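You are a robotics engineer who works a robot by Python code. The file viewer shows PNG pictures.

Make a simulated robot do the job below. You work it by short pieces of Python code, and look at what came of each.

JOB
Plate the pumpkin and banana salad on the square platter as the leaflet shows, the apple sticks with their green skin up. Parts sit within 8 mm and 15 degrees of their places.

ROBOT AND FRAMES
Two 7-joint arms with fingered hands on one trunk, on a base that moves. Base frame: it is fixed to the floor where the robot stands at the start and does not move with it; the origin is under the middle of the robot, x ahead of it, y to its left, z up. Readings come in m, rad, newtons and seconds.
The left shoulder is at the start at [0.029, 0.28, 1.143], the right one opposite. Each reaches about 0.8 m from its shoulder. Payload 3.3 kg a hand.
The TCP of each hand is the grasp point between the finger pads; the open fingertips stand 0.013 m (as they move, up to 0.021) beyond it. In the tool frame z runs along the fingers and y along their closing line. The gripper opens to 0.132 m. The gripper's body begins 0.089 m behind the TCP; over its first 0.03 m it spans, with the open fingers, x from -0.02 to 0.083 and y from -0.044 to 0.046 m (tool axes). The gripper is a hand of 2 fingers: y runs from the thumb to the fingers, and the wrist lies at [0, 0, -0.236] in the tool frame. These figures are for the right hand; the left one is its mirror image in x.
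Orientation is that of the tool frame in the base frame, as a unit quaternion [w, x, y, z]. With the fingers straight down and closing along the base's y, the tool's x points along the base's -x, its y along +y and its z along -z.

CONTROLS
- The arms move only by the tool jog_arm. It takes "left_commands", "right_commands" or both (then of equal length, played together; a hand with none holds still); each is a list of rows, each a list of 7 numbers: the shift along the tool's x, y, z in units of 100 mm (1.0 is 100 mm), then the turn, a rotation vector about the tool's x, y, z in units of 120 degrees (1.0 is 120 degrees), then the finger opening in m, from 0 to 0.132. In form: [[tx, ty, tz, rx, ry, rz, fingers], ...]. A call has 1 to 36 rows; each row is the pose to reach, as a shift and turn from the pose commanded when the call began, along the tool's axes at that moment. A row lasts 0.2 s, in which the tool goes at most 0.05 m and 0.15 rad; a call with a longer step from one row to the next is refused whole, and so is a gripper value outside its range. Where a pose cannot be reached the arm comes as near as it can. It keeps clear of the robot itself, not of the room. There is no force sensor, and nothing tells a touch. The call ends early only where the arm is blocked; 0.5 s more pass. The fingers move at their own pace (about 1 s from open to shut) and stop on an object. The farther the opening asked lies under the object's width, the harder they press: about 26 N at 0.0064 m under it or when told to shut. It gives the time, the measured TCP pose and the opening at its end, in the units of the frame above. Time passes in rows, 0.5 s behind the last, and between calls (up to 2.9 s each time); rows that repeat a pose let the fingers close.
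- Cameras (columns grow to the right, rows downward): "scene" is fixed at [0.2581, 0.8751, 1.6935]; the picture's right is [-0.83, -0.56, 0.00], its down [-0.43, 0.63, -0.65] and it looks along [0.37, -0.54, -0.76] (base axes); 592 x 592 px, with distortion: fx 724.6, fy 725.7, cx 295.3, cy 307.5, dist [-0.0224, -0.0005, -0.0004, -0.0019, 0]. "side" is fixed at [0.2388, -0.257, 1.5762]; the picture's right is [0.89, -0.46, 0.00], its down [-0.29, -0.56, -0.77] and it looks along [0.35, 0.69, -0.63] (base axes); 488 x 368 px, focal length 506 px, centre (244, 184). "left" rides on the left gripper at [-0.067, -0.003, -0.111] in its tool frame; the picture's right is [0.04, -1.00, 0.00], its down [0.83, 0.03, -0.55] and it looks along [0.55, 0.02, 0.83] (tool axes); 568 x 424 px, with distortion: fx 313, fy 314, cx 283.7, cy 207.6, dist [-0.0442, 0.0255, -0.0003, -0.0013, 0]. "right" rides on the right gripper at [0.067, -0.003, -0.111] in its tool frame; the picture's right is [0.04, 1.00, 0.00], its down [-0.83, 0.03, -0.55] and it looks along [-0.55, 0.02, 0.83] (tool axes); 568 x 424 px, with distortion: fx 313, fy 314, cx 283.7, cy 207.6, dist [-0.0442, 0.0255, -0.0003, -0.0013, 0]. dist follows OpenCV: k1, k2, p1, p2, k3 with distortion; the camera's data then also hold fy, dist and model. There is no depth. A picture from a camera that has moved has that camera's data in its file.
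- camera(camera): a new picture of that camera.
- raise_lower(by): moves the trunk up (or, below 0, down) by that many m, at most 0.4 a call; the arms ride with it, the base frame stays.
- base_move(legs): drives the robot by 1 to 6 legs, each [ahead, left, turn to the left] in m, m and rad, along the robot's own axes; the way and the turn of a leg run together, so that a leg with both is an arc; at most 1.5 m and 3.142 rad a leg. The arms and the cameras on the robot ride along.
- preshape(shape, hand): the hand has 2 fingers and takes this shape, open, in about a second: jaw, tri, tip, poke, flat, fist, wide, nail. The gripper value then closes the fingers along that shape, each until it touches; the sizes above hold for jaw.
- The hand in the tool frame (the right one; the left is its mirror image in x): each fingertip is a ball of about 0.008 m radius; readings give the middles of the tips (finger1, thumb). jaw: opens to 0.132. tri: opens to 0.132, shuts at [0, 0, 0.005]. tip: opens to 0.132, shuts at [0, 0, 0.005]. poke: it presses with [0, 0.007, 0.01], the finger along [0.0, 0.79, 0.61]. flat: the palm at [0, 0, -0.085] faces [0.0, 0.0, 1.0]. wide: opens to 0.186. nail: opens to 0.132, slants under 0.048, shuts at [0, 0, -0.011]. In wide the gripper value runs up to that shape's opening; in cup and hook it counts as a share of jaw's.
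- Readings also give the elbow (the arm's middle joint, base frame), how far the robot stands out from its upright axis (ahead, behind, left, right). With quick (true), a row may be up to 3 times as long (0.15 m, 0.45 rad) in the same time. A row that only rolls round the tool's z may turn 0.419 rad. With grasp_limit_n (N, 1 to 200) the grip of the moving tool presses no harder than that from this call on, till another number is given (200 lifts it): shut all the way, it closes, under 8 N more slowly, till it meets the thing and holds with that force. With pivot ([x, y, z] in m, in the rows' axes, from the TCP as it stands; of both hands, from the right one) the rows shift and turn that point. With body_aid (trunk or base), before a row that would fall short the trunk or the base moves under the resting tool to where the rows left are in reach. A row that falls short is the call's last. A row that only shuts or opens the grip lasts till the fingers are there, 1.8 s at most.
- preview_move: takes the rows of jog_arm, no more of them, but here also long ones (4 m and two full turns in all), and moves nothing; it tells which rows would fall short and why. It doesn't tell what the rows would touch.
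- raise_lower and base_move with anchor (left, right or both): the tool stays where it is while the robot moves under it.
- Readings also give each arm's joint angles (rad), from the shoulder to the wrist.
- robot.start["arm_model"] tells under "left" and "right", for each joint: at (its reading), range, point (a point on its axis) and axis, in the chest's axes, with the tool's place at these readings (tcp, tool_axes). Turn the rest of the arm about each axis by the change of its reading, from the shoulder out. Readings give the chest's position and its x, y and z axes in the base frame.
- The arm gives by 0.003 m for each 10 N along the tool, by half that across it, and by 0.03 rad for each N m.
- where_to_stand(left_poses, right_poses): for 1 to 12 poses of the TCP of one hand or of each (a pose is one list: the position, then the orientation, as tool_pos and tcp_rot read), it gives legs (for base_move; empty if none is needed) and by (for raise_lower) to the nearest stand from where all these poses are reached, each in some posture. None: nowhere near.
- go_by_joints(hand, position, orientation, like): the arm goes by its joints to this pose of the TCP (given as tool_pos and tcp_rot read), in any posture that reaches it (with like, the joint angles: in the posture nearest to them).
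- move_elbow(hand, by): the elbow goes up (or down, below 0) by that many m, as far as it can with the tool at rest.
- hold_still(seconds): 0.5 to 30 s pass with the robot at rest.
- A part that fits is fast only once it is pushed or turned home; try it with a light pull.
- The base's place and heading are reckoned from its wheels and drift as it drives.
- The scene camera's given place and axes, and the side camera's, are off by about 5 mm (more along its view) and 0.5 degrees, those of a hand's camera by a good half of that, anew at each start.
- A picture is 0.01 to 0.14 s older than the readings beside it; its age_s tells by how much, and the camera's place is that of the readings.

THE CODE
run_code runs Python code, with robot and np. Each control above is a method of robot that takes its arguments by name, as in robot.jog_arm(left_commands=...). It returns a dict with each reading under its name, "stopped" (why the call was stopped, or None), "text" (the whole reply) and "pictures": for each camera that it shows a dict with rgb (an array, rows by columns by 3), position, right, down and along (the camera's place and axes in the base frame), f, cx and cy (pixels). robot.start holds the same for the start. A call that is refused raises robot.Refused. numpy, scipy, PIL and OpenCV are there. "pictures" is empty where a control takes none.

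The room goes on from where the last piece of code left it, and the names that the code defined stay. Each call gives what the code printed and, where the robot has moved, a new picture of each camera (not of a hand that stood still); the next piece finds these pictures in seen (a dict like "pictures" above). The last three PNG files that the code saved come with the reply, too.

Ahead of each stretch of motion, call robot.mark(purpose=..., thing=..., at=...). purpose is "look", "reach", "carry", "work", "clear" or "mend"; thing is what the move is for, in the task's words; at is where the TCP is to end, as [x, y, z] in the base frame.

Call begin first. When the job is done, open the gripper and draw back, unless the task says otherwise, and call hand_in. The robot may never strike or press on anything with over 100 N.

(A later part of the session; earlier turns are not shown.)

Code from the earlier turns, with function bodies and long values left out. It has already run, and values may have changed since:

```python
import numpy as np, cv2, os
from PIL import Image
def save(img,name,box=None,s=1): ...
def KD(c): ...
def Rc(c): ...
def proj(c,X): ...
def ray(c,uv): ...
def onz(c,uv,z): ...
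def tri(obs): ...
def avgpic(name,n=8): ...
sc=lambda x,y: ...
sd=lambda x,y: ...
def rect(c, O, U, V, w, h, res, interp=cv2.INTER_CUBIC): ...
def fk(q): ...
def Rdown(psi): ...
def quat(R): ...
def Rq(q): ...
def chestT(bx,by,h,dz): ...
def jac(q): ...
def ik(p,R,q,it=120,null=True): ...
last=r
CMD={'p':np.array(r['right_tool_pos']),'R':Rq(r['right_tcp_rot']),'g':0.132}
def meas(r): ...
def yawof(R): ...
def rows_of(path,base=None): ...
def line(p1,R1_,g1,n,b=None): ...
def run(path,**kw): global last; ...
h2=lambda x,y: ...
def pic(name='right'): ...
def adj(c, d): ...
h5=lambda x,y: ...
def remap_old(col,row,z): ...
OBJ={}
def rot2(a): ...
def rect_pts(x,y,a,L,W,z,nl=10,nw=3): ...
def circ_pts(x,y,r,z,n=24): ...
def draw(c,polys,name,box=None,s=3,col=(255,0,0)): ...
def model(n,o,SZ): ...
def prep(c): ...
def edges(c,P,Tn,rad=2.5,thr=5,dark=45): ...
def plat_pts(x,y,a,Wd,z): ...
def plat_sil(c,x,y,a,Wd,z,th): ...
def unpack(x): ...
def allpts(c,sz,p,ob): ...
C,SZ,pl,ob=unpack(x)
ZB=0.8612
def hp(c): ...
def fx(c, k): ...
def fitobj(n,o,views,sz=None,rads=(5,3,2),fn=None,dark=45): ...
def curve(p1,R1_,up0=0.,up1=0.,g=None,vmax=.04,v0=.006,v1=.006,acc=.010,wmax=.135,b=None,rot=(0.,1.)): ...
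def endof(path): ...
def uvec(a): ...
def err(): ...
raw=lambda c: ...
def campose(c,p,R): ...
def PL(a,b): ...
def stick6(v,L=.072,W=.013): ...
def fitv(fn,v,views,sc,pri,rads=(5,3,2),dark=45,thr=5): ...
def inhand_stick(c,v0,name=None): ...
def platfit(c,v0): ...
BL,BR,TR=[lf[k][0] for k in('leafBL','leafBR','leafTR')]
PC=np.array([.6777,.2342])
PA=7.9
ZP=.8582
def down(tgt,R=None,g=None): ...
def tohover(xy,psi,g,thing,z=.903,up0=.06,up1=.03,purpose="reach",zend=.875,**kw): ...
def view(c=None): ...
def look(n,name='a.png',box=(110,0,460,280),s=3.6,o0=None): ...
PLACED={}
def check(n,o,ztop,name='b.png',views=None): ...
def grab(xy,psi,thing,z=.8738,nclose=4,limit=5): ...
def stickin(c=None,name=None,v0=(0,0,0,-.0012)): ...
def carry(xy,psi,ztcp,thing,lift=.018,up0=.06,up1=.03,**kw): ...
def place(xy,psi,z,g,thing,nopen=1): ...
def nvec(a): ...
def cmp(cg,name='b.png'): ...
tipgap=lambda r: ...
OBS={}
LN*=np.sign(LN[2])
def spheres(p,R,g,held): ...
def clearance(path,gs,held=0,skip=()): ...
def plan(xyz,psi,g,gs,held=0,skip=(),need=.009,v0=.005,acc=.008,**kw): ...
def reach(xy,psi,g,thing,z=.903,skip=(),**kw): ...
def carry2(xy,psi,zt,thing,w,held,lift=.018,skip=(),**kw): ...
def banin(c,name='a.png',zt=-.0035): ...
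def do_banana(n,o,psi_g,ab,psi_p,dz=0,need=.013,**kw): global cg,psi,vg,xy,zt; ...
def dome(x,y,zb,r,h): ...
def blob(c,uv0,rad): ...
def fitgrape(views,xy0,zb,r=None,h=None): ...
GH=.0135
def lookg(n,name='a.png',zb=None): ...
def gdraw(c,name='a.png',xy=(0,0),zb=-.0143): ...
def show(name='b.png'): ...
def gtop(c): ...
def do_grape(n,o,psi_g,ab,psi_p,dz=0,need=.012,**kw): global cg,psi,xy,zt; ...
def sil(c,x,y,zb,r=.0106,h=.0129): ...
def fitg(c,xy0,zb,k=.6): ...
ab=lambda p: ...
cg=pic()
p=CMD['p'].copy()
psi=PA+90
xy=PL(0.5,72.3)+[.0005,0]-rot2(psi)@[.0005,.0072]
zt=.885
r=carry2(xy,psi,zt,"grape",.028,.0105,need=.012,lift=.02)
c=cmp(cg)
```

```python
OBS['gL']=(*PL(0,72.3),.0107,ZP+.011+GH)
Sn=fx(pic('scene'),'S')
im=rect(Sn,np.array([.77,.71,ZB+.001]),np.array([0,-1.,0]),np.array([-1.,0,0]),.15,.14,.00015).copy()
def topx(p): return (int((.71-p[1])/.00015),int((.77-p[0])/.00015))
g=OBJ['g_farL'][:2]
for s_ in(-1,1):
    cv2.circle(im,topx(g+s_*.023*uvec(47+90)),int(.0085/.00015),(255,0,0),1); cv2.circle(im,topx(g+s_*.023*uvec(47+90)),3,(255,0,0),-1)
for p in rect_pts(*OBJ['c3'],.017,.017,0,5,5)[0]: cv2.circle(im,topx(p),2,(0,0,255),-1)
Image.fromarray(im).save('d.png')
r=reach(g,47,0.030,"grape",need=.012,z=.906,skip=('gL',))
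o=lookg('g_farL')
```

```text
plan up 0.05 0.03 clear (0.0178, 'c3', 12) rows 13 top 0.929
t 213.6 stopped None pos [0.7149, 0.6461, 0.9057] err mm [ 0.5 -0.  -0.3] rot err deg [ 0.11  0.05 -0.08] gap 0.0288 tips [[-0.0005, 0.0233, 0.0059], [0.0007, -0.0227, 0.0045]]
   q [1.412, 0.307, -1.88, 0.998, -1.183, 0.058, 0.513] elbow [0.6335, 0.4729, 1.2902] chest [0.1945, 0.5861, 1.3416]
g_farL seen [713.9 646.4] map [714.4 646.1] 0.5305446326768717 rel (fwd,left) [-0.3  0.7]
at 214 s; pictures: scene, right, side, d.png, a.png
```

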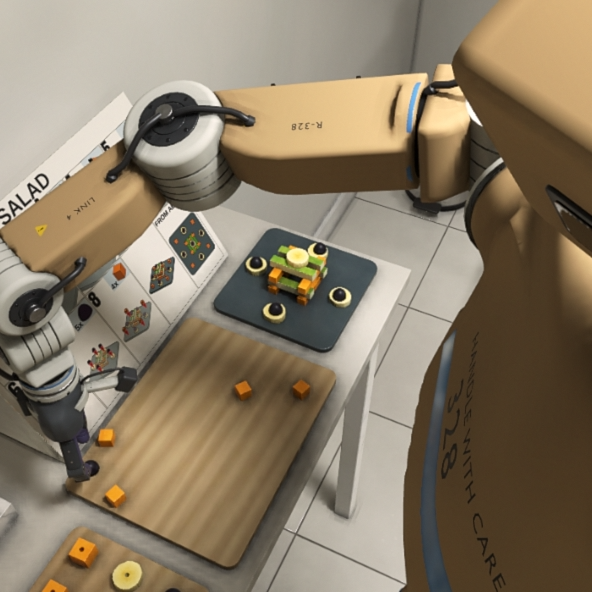

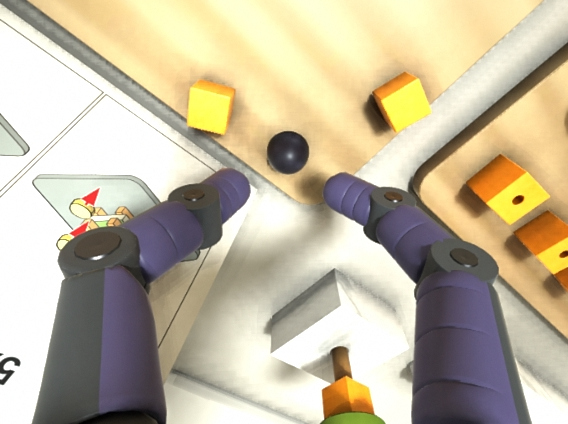

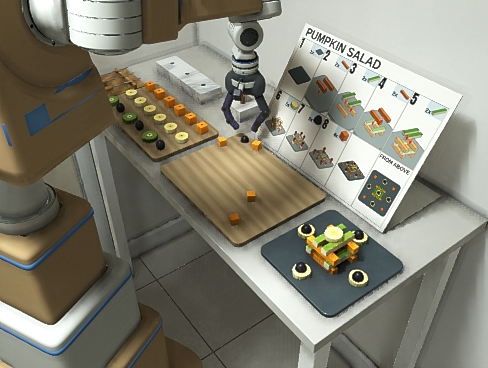

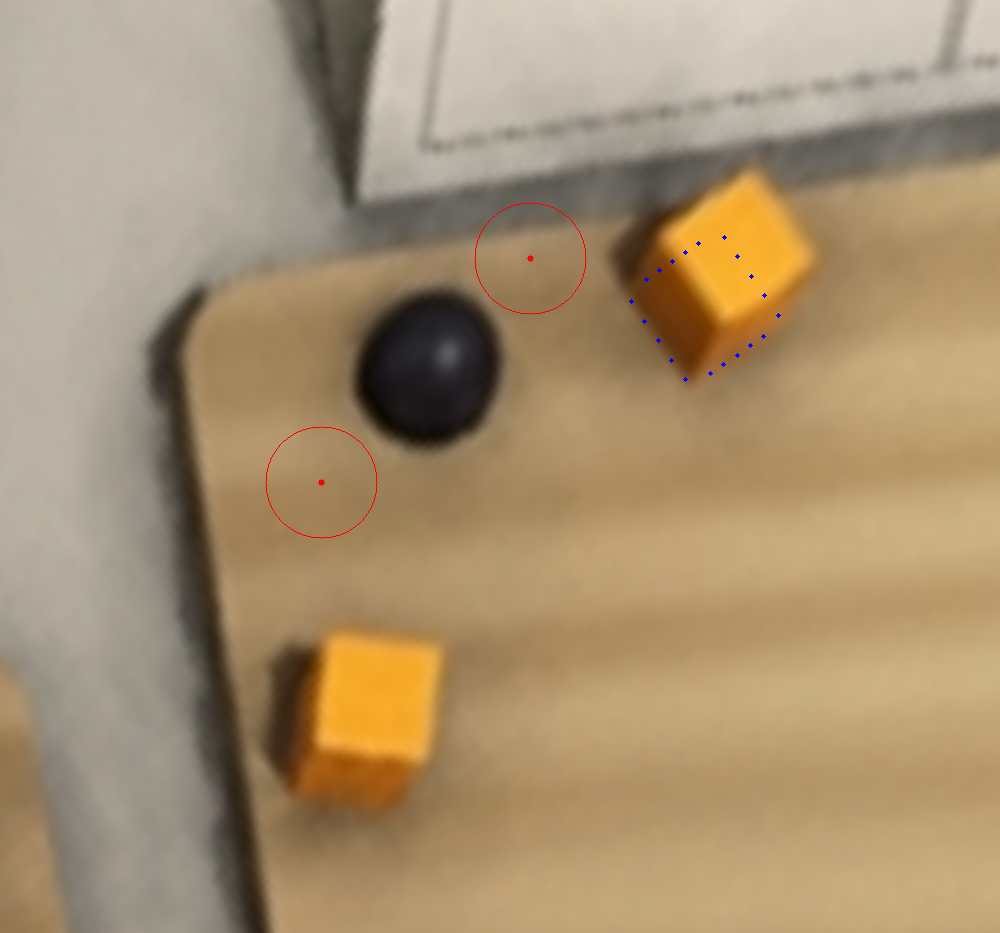

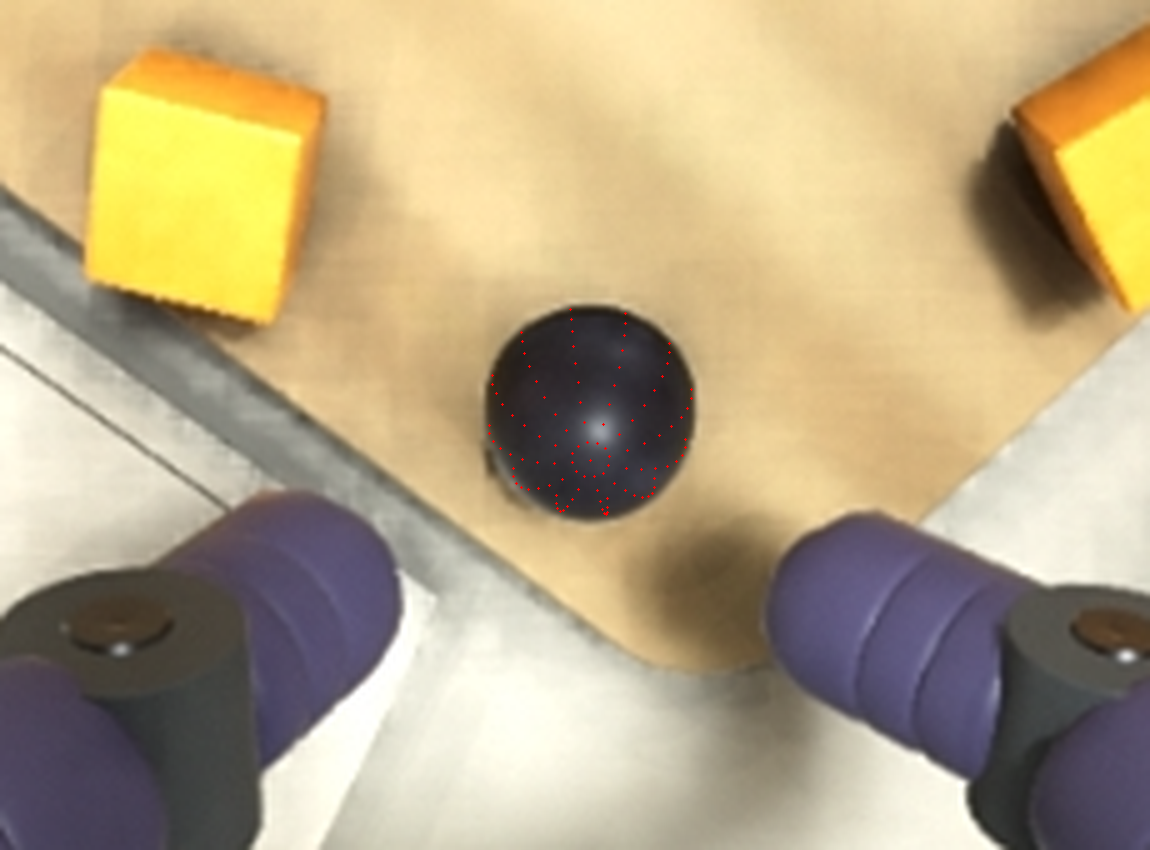

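```python
o=lookg('g_farL'); print(o)
save(pic('side')['rgb'],'s.png',None,2.5)
```

```text
g_farL seen [713.9 646.4] map [714.4 646.1] 0.5319812406023772 rel (fwd,left) [-0.3  0.7]
[0.714 0.646]
at 214 s; pictures: a.png, s.png
```

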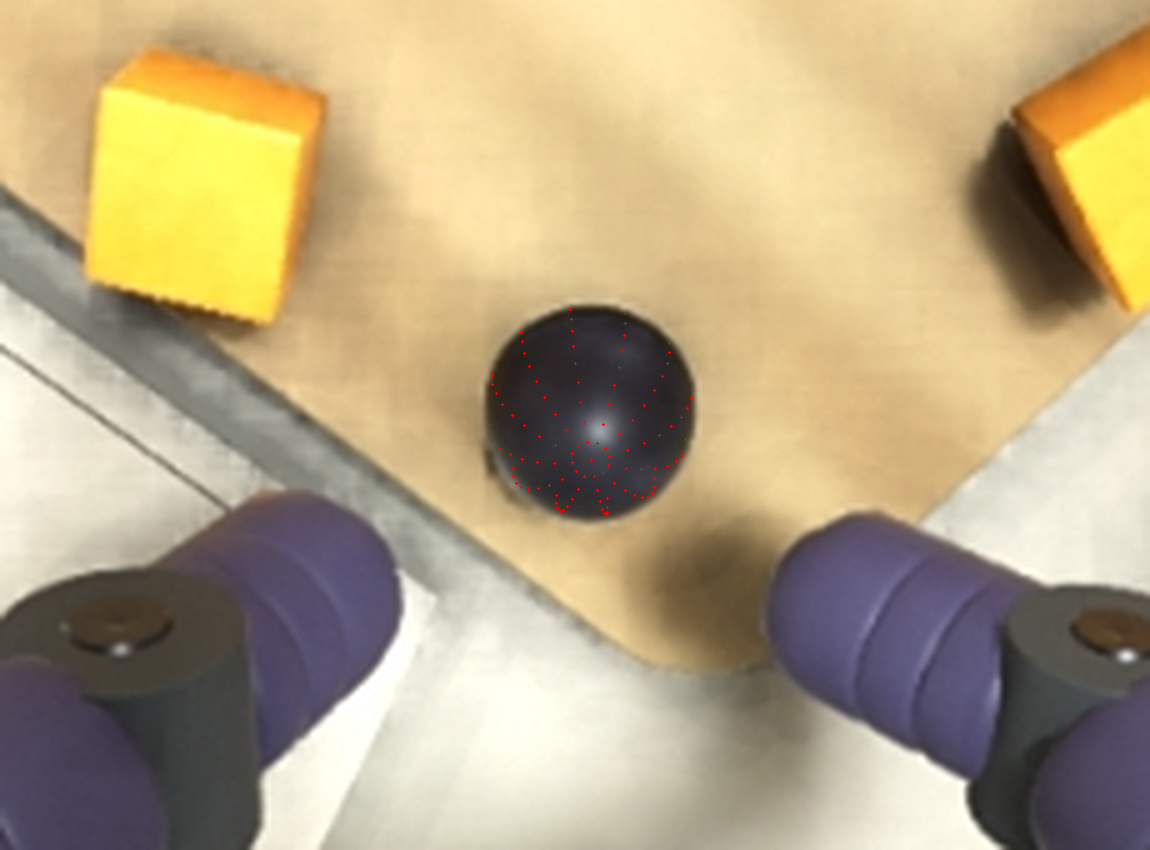

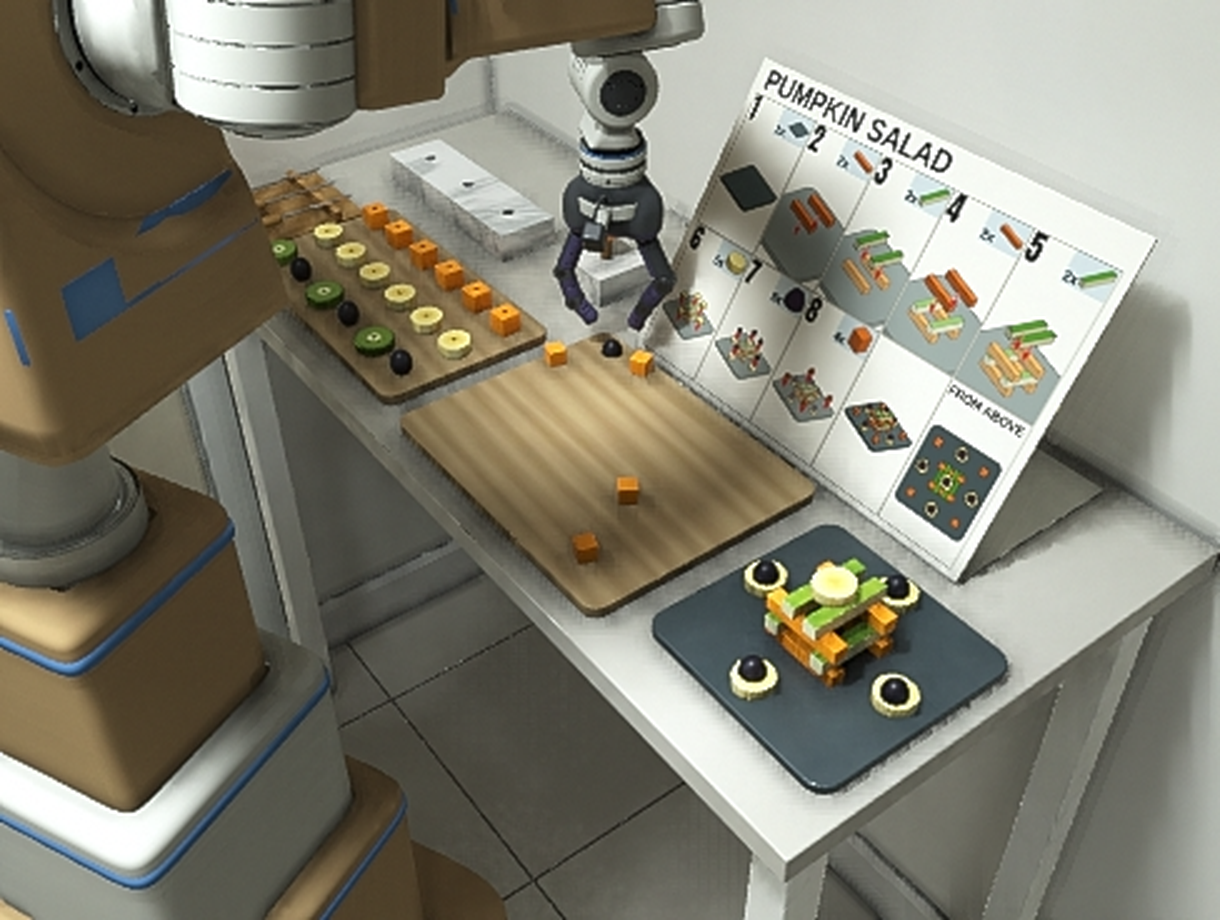

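```python
do_grape('g_farL', o+[.0003,.0005], 47, (0,0.5), 47, dz=.053, need=.013)
print(CMD['p'], meas(last)[0], zt)
```

```text
t 216.5 stopped None pos [0.715, 0.6452, 0.8761] err mm [ 0.8 -1.2  2.9] rot err deg [-0.06 -0.15  0.03] gap 0.0155 tips [[0.0006, 0.0133, 0.0059], [-0.0005, -0.0158, 0.0038]]
   q [1.347, 0.255, -1.911, 0.878, -1.122, 0.068, 0.464] elbow [0.6207, 0.4858, 1.2665] chest [0.1951, 0.5869, 1.3414]
tipgap 0.0131 top row 155
plan up 0.08 0.03 clear (0.0131, 'c3', 2) rows 16 top 0.972
t 221.0 stopped None pos [0.6771, 0.2351, 0.9552] err mm [-1.   0.4 -1.3] rot err deg [-0.05  0.11  0.03] gap 0.0139 tips [[0.0006, 0.0133, 0.0059], [0.0002, -0.0154, 0.0033]]
   q [1.482, 1.689, -1.838, 1.852, -1.22, -0.087, -0.07] elbow [0.5265, 0.1187, 1.3384] chest [0.1937, 0.5832, 1.3409]
tipgap 0.0127
[0.678 0.235 0.957] [0.677 0.235 0.955] 0.9365
at 221 s; pictures: scene, right, side, a.png, b.png
```

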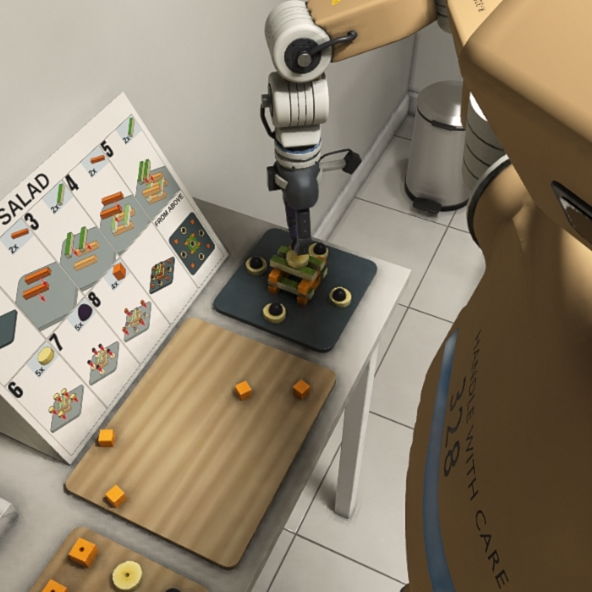

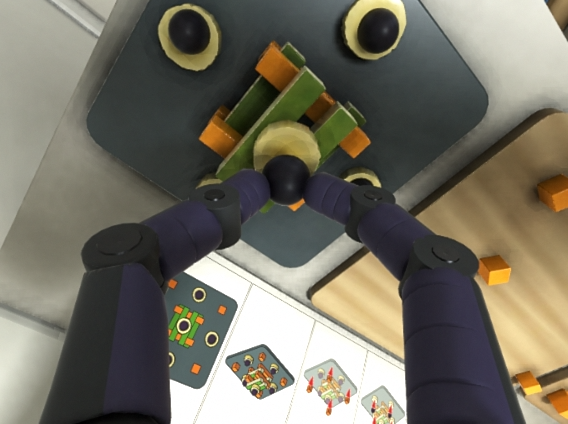

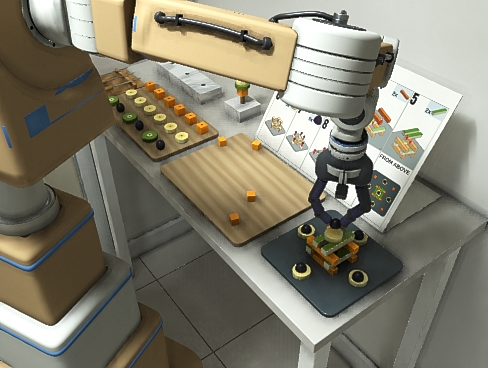

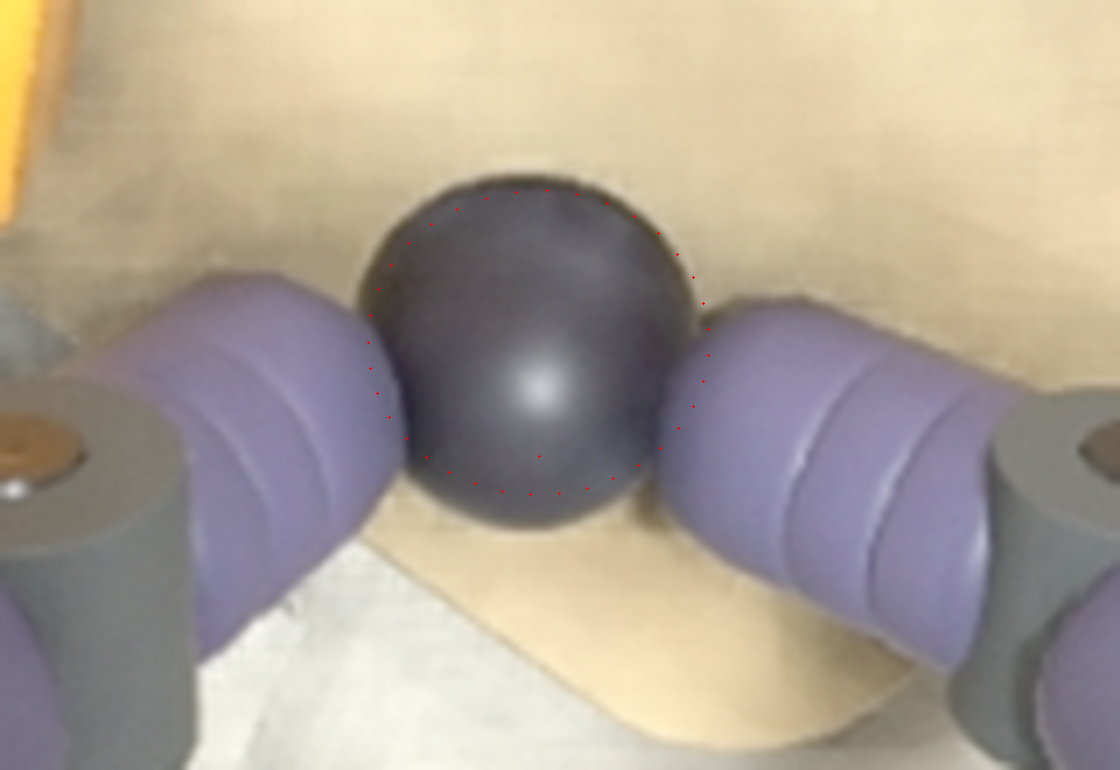

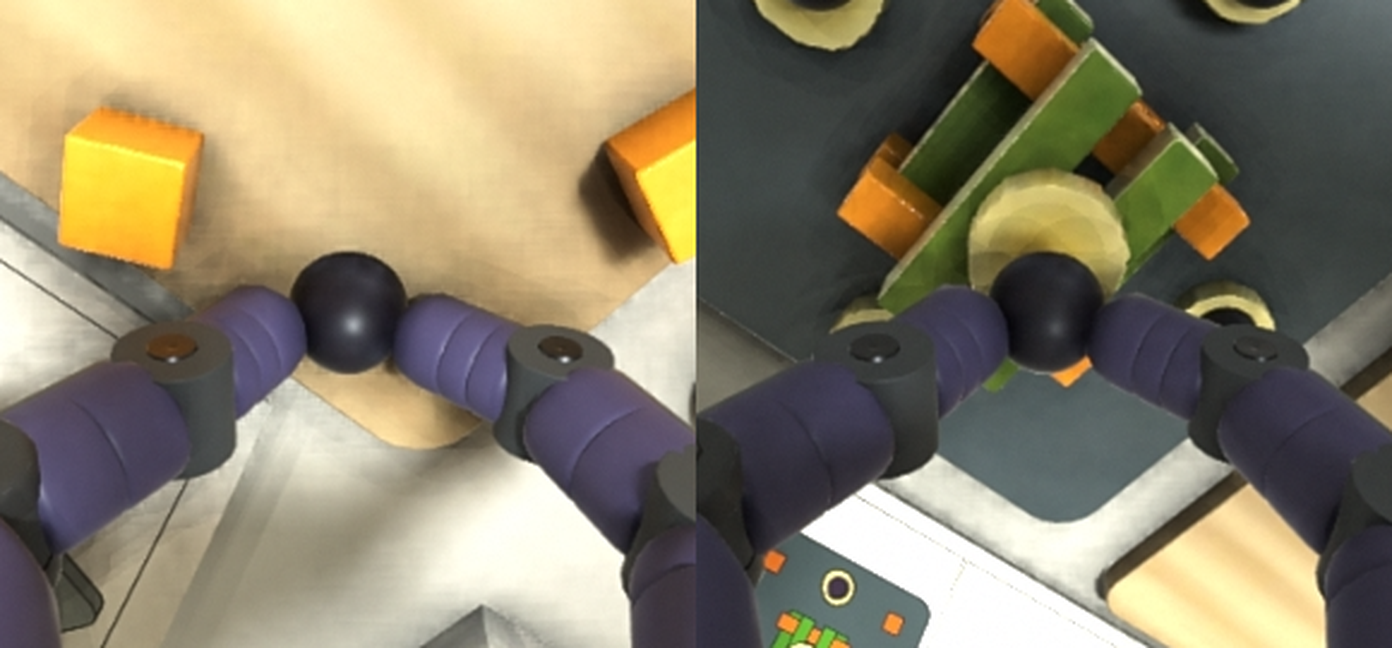

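```python
c,pm,R=view()
print(PLACED.keys())
sz=dict(SZ); sz.update(zb=ZP+.063)
print(SZ)
pts=circ_pts(*OBS['bT'][:2],.0165,ZP+.063,48)[0]
pts2=circ_pts(*pm[:2],.0106,ZP+.063,36)[0]
draw(c,[pts,pts2],'a.png',(220,90,360,230),7)
```

```text
dict_keys(['P1', 'P4', 'A4', 'A1', 'P3', 'P2', 'A2', 'A3', 'b1', 'b3', 'b2', 'b4', 'b5'])
{'L': np.float64(0.07179286248279806), 'W': np.float64(0.01299812761232131), 'zs': np.float64(0.8741778411316331), 'rb': np.float64(0.01627975177346979), 'zb': np.float64(0.8721411736815746), 'wc': np.float64(0.01696621813809444), 'zc': np.float64(0.8781823457902251)}
at 221 s; pictures: a.png
```

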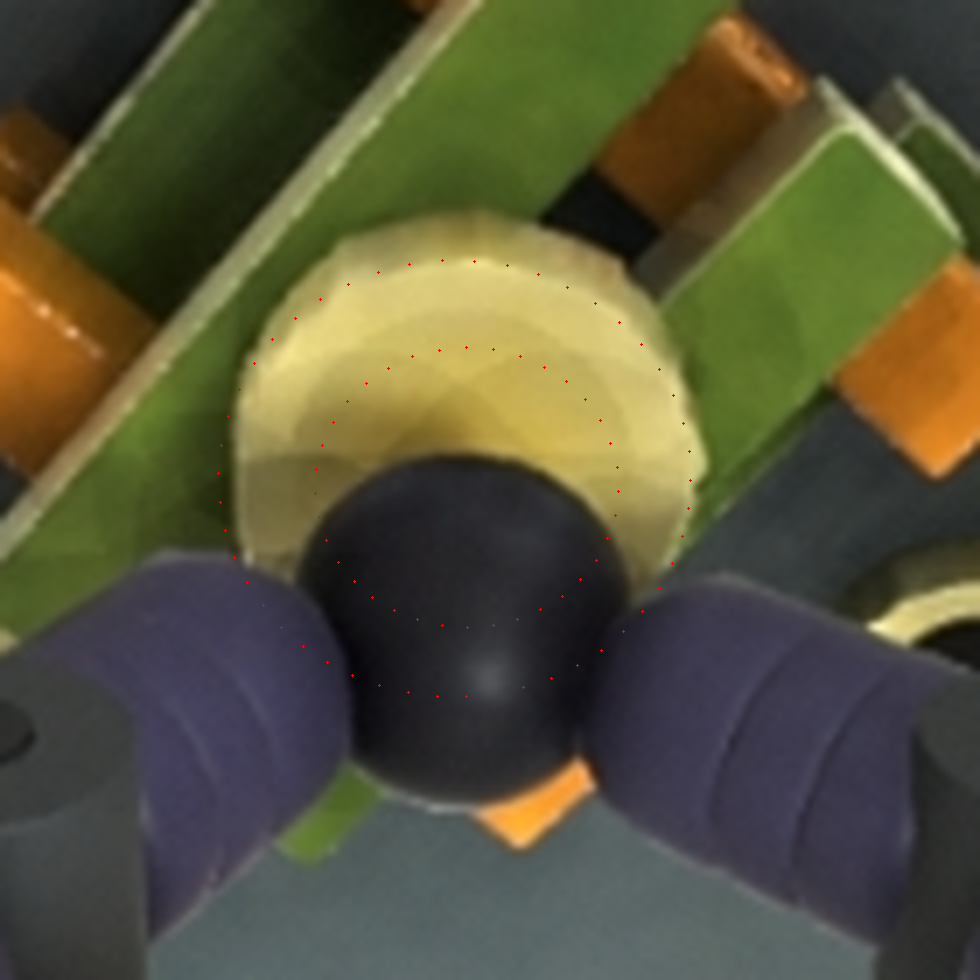

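```python
c1_,c2_=place(xy,psi,zt,0.032,"grape")
OBS['gT']=(*PL(0,0.5),.0107,ZP+.063+GH)
print('tipgap',tipgap(last))
```

```text
t 221.8 stopped None pos [0.6762, 0.2353, 0.9374] err mm [-1.9  0.6  0.9] rot err deg [-0.09  0.21  0.03] gap 0.0139 tips [[0.0006, 0.0133, 0.0059], [0.0002, -0.0154, 0.0033]]
   q [1.436, 1.66, -1.887, 1.819, -1.126, -0.096, -0.08] elbow [0.5373, 0.1231, 1.3363] chest [0.1937, 0.5831, 1.341]
t 223.0 stopped None pos [0.6773, 0.2348, 0.936] err mm [-0.8  0.1 -0.5] rot err deg [-0.05  0.11  0.03] gap 0.0326 tips [[-0.0004, 0.0254, 0.0055], [0.0001, -0.0251, 0.0045]]
   q [1.435, 1.66, -1.888, 1.819, -1.122, -0.096, -0.08] elbow [0.5332, 0.1254, 1.3353] chest [0.1937, 0.5832, 1.3409]
tipgap 0.0345
at 223 s; pictures: scene, right, side, c.png
```

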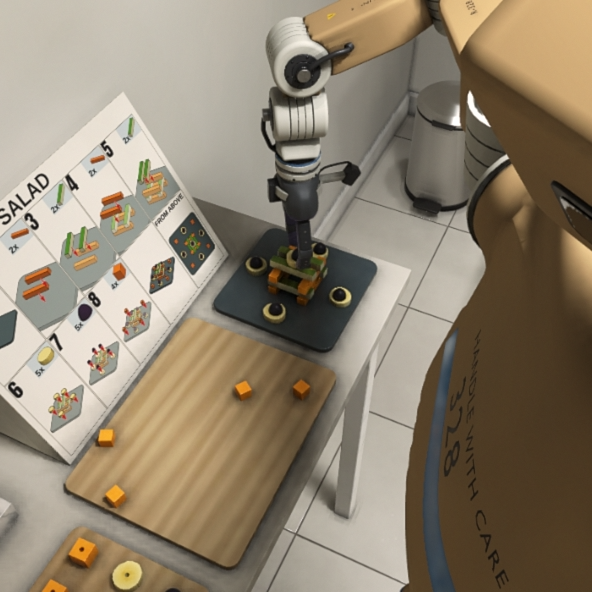

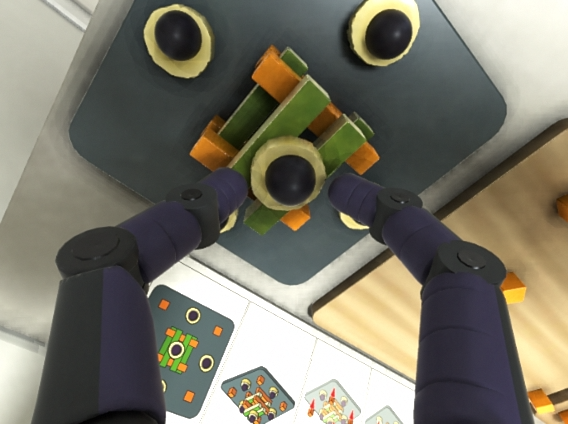

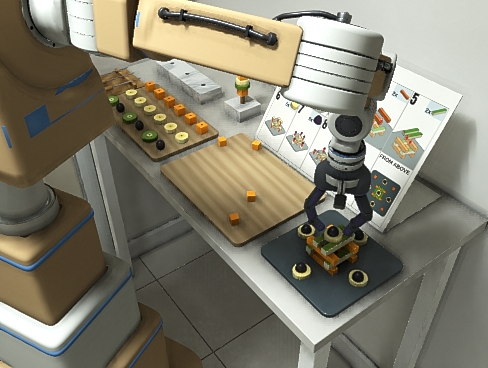

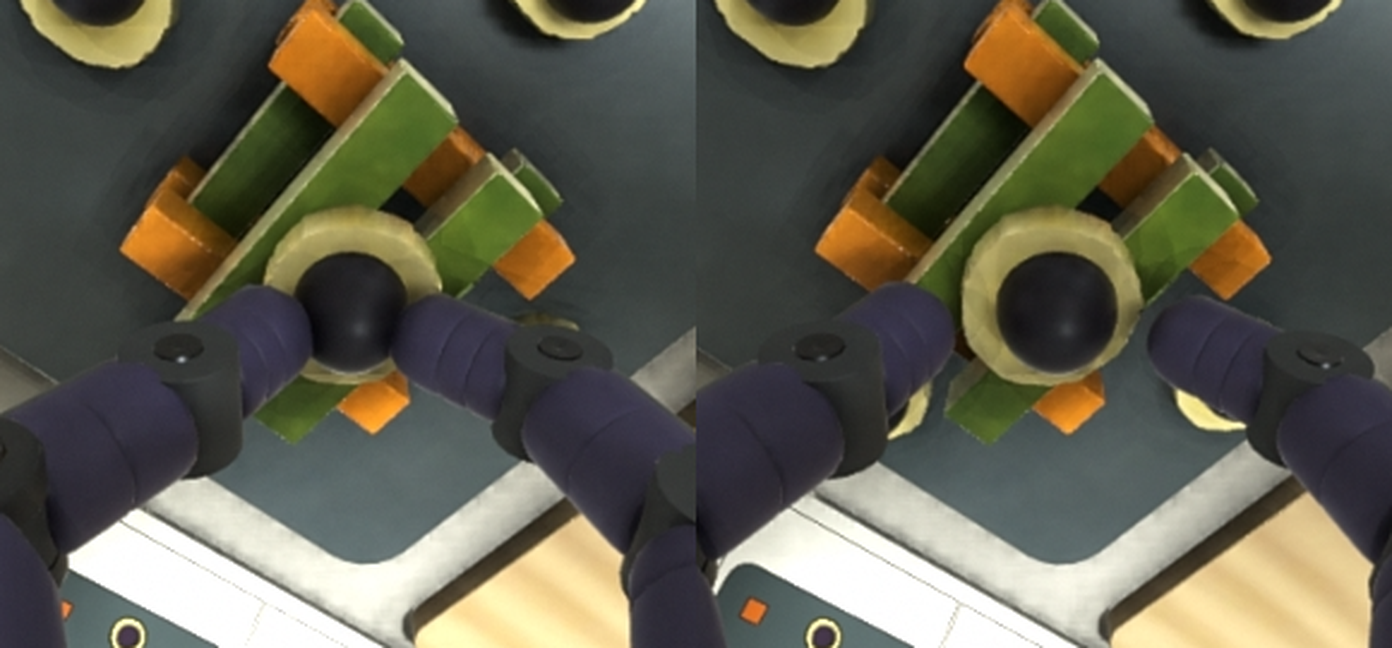

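```python
c=pic()
save(c['rgb'],'a.png',(130,270,330,424),6)
```

```text
at 223 s; pictures: a.png
```

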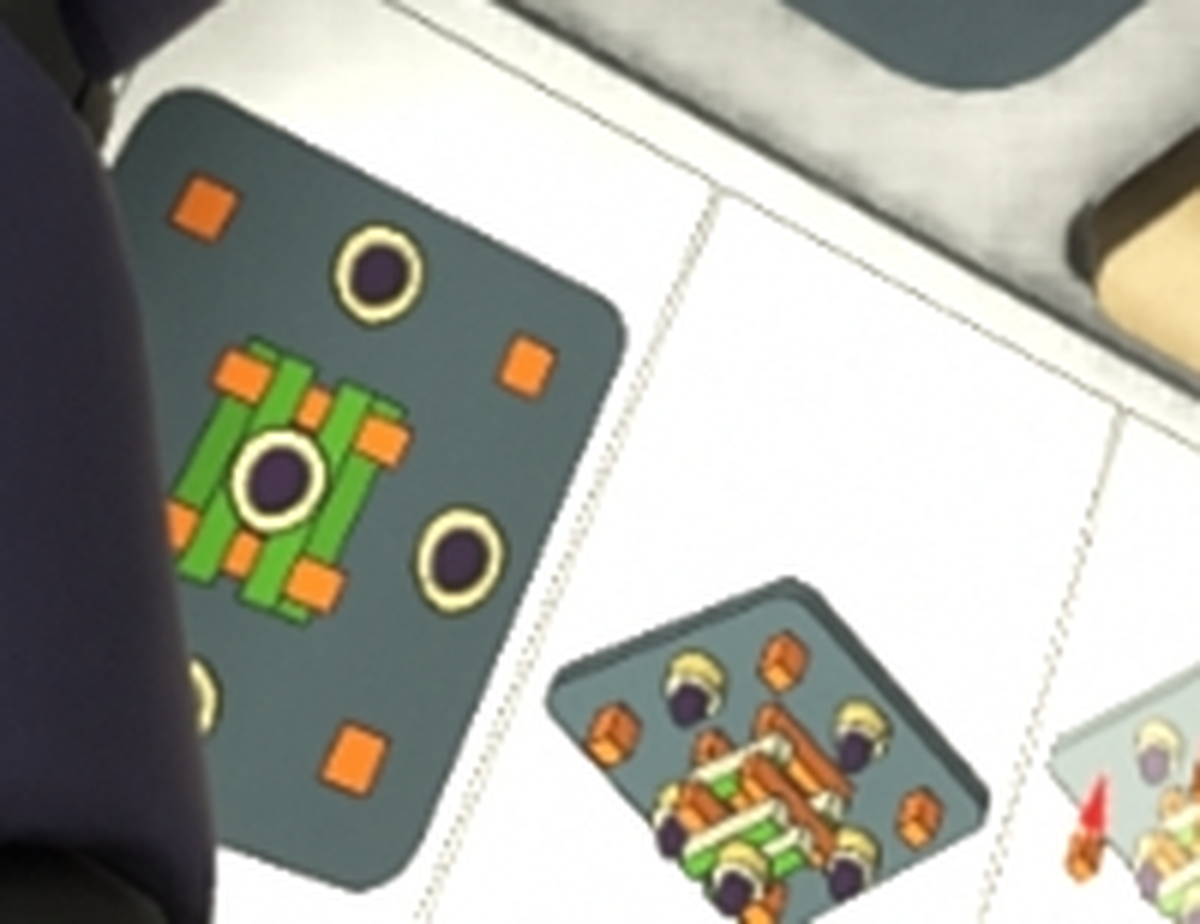

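```python
r=reach(OBJ['c3'][:2],34.7,0.032,"pumpkin cube",z=.906,skip=('gT','bT'),need=.014)
o,pm=look('c3'); print('tipgap',tipgap(r))
```

```text
plan up 0.05 0.03 clear (0.0173, 'c3', 13) rows 14 top 0.964
t 226.8 stopped None pos [0.7229, 0.6032, 0.9071] err mm [-0.8 -1.1  1.1] rot err deg [-0.08 -0.14 -0.26] gap 0.0318 tips [[0.0001, 0.0236, 0.0052], [-0.0003, -0.0243, 0.0048]]
   q [1.396, 0.457, -1.838, 1.143, -1.19, -0.01, 0.71] elbow [0.6468, 0.4308, 1.2908] chest [0.1943, 0.5872, 1.3443]
c3 seen [724.1 604.3  35.3] map [723.7 604.3  34.7] [12] 0.07634697350135587 rel. to tcp (fwd,left) [1. 0.]
tipgap 0.0319
at 227 s; pictures: scene, right, side, a.png
```

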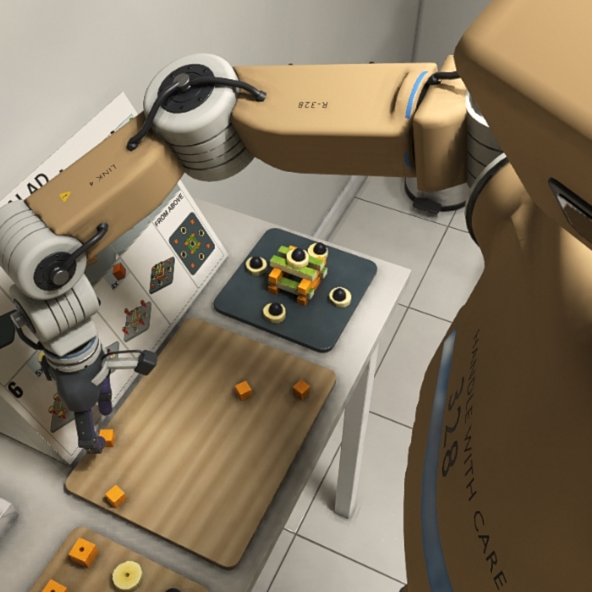

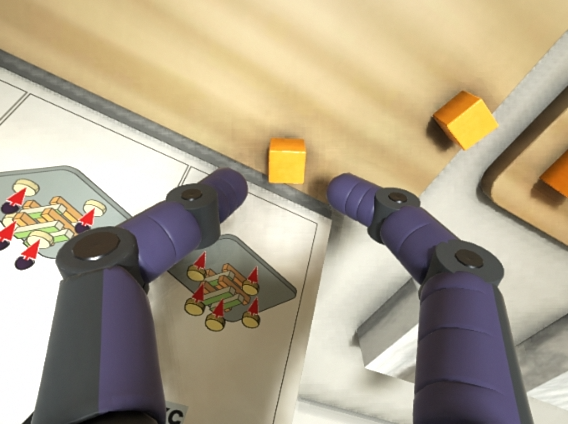

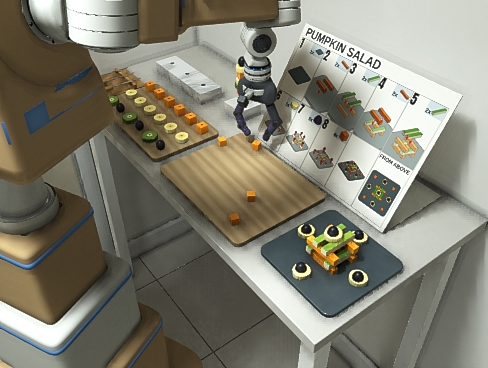

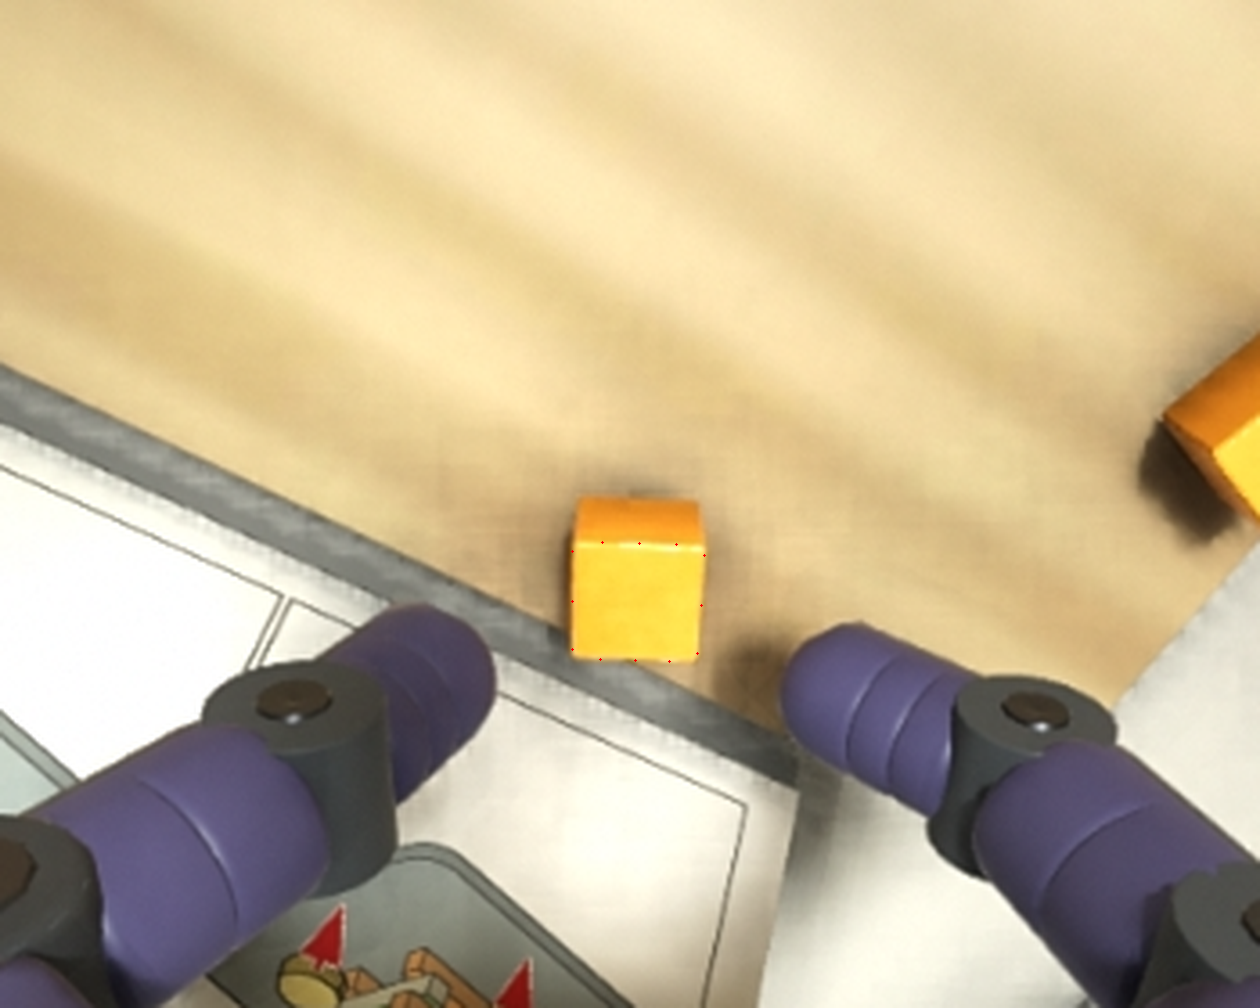

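```python
X,r_=spheres(np.r_[o[:2],.876],Rdown(o[2]),.033,0)
dl=((X-BR)@LN-r_).min(); print('leaflet clearance',dl); assert dl>.006
def do_cube(n,o,psi_g,ab_,psi_p,zg=.8765,need=.014):
    global cg,xy,zt,psi,zmeas
    r=grab(o[:2]+[.0005,0],psi_g,"pumpkin cube",z=zg,nclose=4,limit=5)
    cg=pic(); zmeas=meas(last)[0][2]; print('tipgap',tipgap(r),'z',zmeas)
    assert .013<tipgap(r)<.0195
    OBS.pop(n,None); psi=psi_p; xy=PL(*ab_)+[.0008,0]; zt=zg+ZP-ZB+.0007
    r=carry2(xy,psi,zt,"pumpkin cube",.017,.012,need=need,lift=.02)
    cmp(cg); print('tipgap',tipgap(r))
do_cube('c3',o,o[2],(66.3,-66.3),PA)
```

```text
leaflet clearance 0.015210117945356698
t 229.8 stopped None pos [0.7246, 0.6029, 0.8778] err mm [-0.  -1.4  1.3] rot err deg [-0.   -0.   -0.26] gap 0.0108 tips [[-0.0005, 0.0146, 0.0047], [-0.0004, -0.0144, 0.0057]]
   q [1.335, 0.417, -1.862, 1.038, -1.127, -0.002, 0.651] elbow [0.6401, 0.4392, 1.2749] chest [0.1942, 0.5872, 1.3443]
tipgap 0.012999999999999998 z 0.8778
Traceback (most recent call last):
  File "code78", line 11, in <module>
    do_cube('c3',o,o[2],(66.3,-66.3),PA)
    ~~~~~~~^^^^^^^^^^^^^^^^^^^^^^^^^^^^^
  File "code78", line 7, in do_cube
    assert .013<tipgap(r)<.0195
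           ^^^^^^^^^^^^^^^^^^^^
AssertionError
at 230 s; pictures: scene, right, side
```

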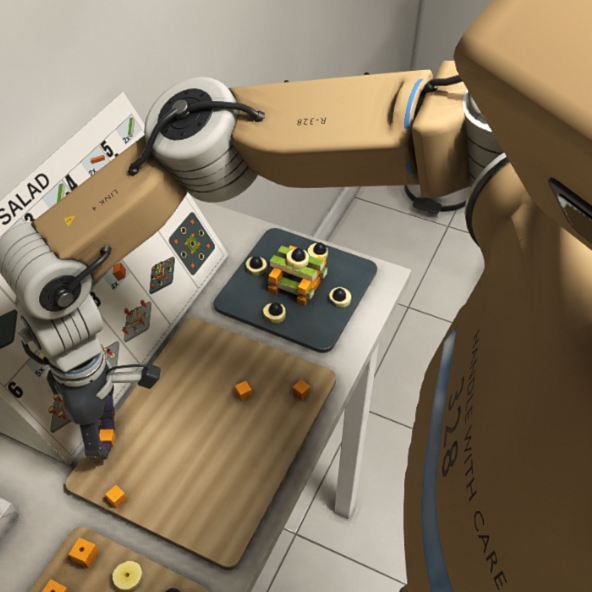

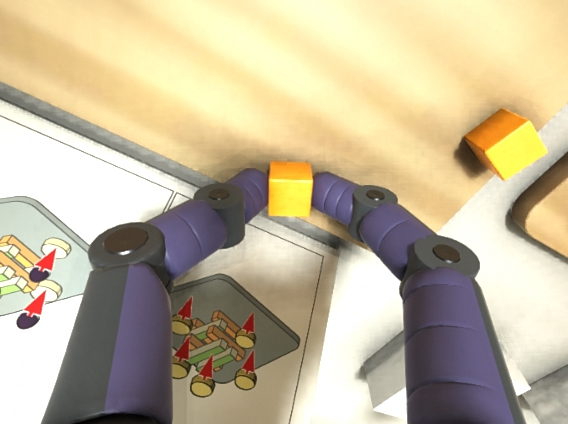

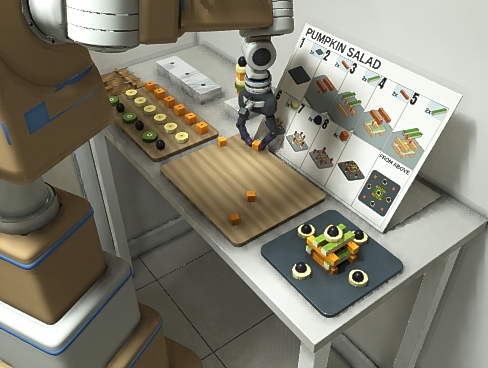

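```python
def carry_cube(n,ab_,psi_p,zg=.8765,need=.014):
    global xy,zt,psi
    OBS.pop(n,None); psi=psi_p; xy=PL(*ab_)+[.0008,0]; zt=zg+ZP-ZB+.0007
    r=carry2(xy,psi,zt,"pumpkin cube",.017,.012,need=need,lift=.02)
    cmp(cg); print('tipgap',tipgap(r))
def held_cube(c,zrel):
    p,R=np.zeros(3),Rdown(0); ct=campose(c,p,R); sz=dict(SZ); sz.update(zc=zrel)
    o_,n_,m=fitobj('c1',np.array([0,0,0.]),[(ct,2)],sz); return o_,n_,m
print('in hand (fwd,left mm, yaw)',held_cube(cg,SZ['zc']-zmeas+.0005))
carry_cube('c3',(66.3,-66.3),PA)
print('in hand',held_cube(pic(),SZ['zc']-zmeas+.0005))
```

```text
in hand (fwd,left mm, yaw) (array([ 0.   ,  0.001, -0.088]), [8], np.float64(0.058926995668941495))
plan up 0.05 0.03 clear (0.016, 'gF', 12) rows 16 top 0.919
t 234.2 stopped None pos [0.7515, 0.1758, 0.8946] err mm [-1.8 -1.8  0.4] rot err deg [-0.13  0.22 -0.22] gap 0.0108 tips [[0.0007, 0.0151, 0.0059], [-0.0004, -0.0144, 0.0057]]
   q [1.255, 1.428, -1.922, 1.201, -0.925, 0.182, 0.314] elbow [0.5824, 0.1662, 1.3136] chest [0.194, 0.5836, 1.3447]
tipgap 0.013499999999999998
in hand (array([ 0.   ,  0.001, -0.216]), [8], np.float64(0.14519998095049522))
at 234 s; pictures: scene, right, side, b.png
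```

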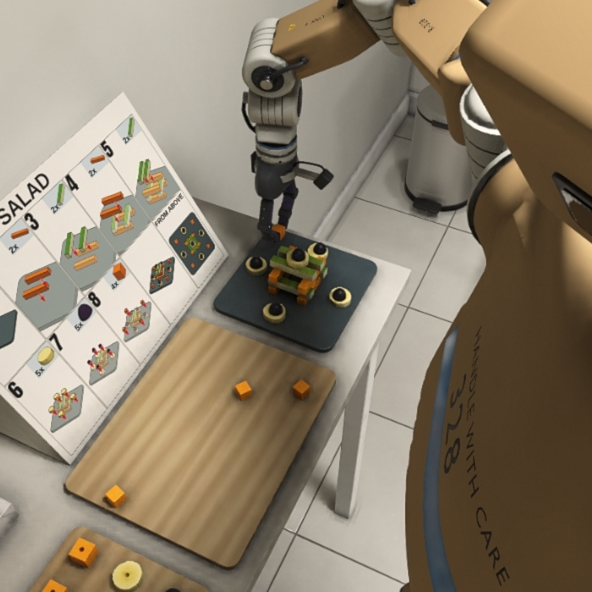

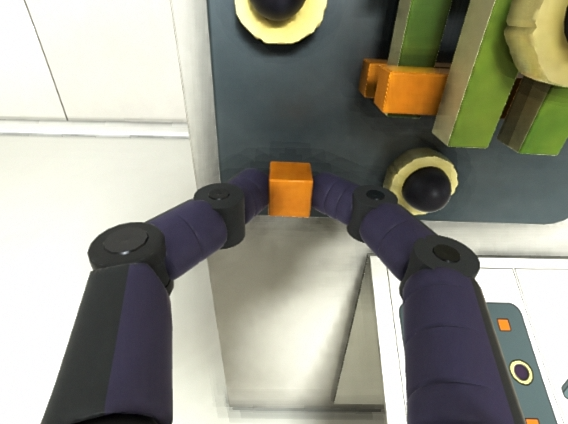

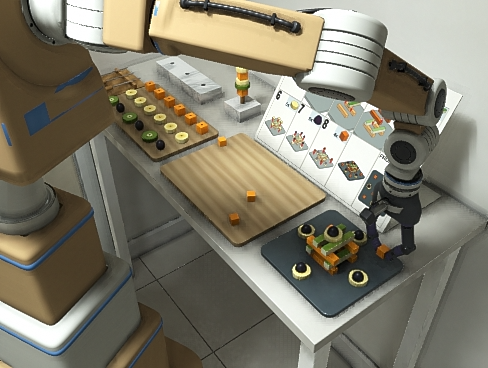

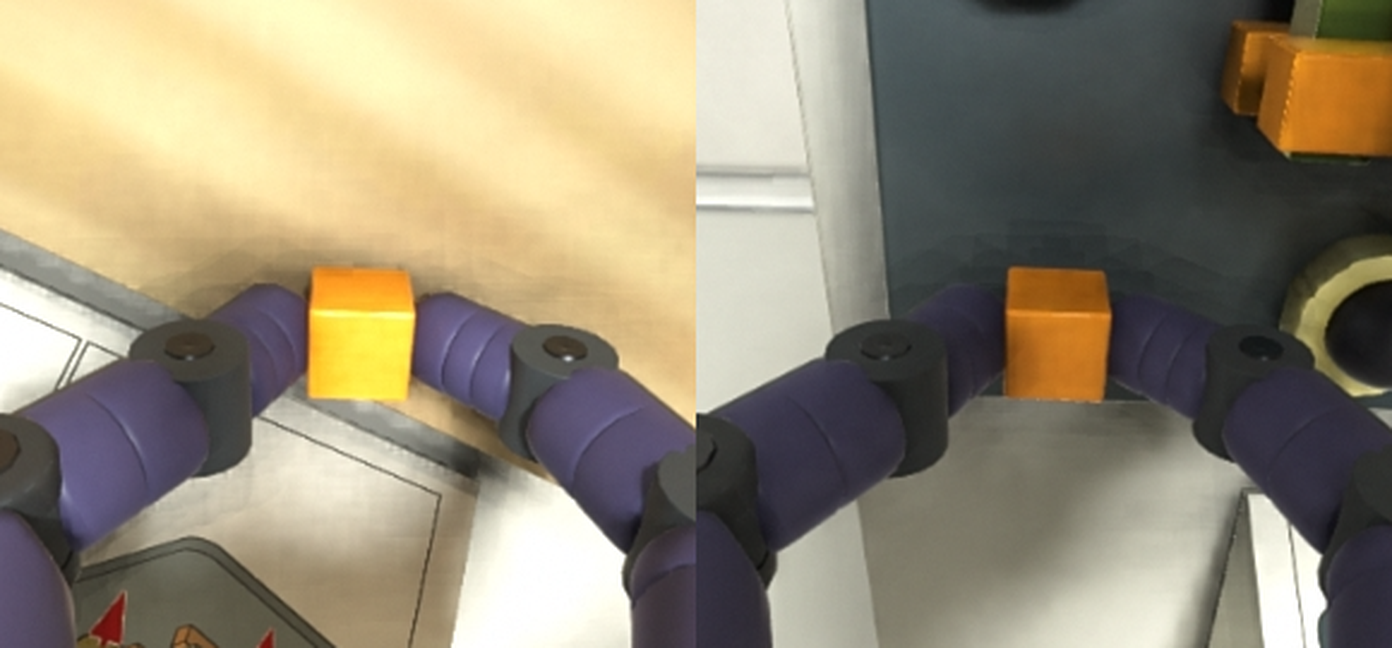

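```python
c1_,c2_=place(xy,psi,zt,0.030,"pumpkin cube")
OBS['cFR']=(*PL(66.3,-66.3),.012,ZP+.017)
def placed_cube(n,ab_):
    c,pm,R=view(); sz=dict(SZ); sz.update(zc=ZP+.017)
    o_,n_,m=fitobj(n,np.r_[PL(*ab_),PA],[(c,2)],sz); PLACED[n]=np.r_[o_,ZP+.017]
    print(n,'on platter',(rot2(-PA)@(o_[:2]-PC)*1e3).round(1),round(o_[2]-PA,1),n_,m)
placed_cube('c3',(66.3,-66.3)); print('tipgap',tipgap(last))
```

```text
t 235.0 stopped None pos [0.7516, 0.1762, 0.8766] err mm [-1.7 -1.4  2.4] rot err deg [-0.13  0.22 -0.22] gap 0.0108 tips [[0.0002, 0.015, 0.0057], [-0.0004, -0.0144, 0.0057]]
   q [1.183, 1.379, -1.937, 1.143, -0.846, 0.216, 0.335] elbow [0.5859, 0.1735, 1.3044] chest [0.194, 0.5837, 1.3447]
t 236.1 stopped None pos [0.7519, 0.1767, 0.8764] err mm [-1.4 -0.9  2.2] rot err deg [-0.02  0.23 -0.22] gap 0.0297 tips [[0.0001, 0.0237, 0.0049], [-0.0003, -0.0246, 0.0051]]
   q [1.183, 1.379, -1.937, 1.145, -0.843, 0.215, 0.337] elbow [0.5859, 0.1735, 1.3044] chest [0.194, 0.5836, 1.3447]
c3 on platter [ 67.6 -66. ] -0.2 [8] 0.27726521237649476
tipgap 0.032299999999999995
at 236 s; pictures: scene, right, side, c.png
```

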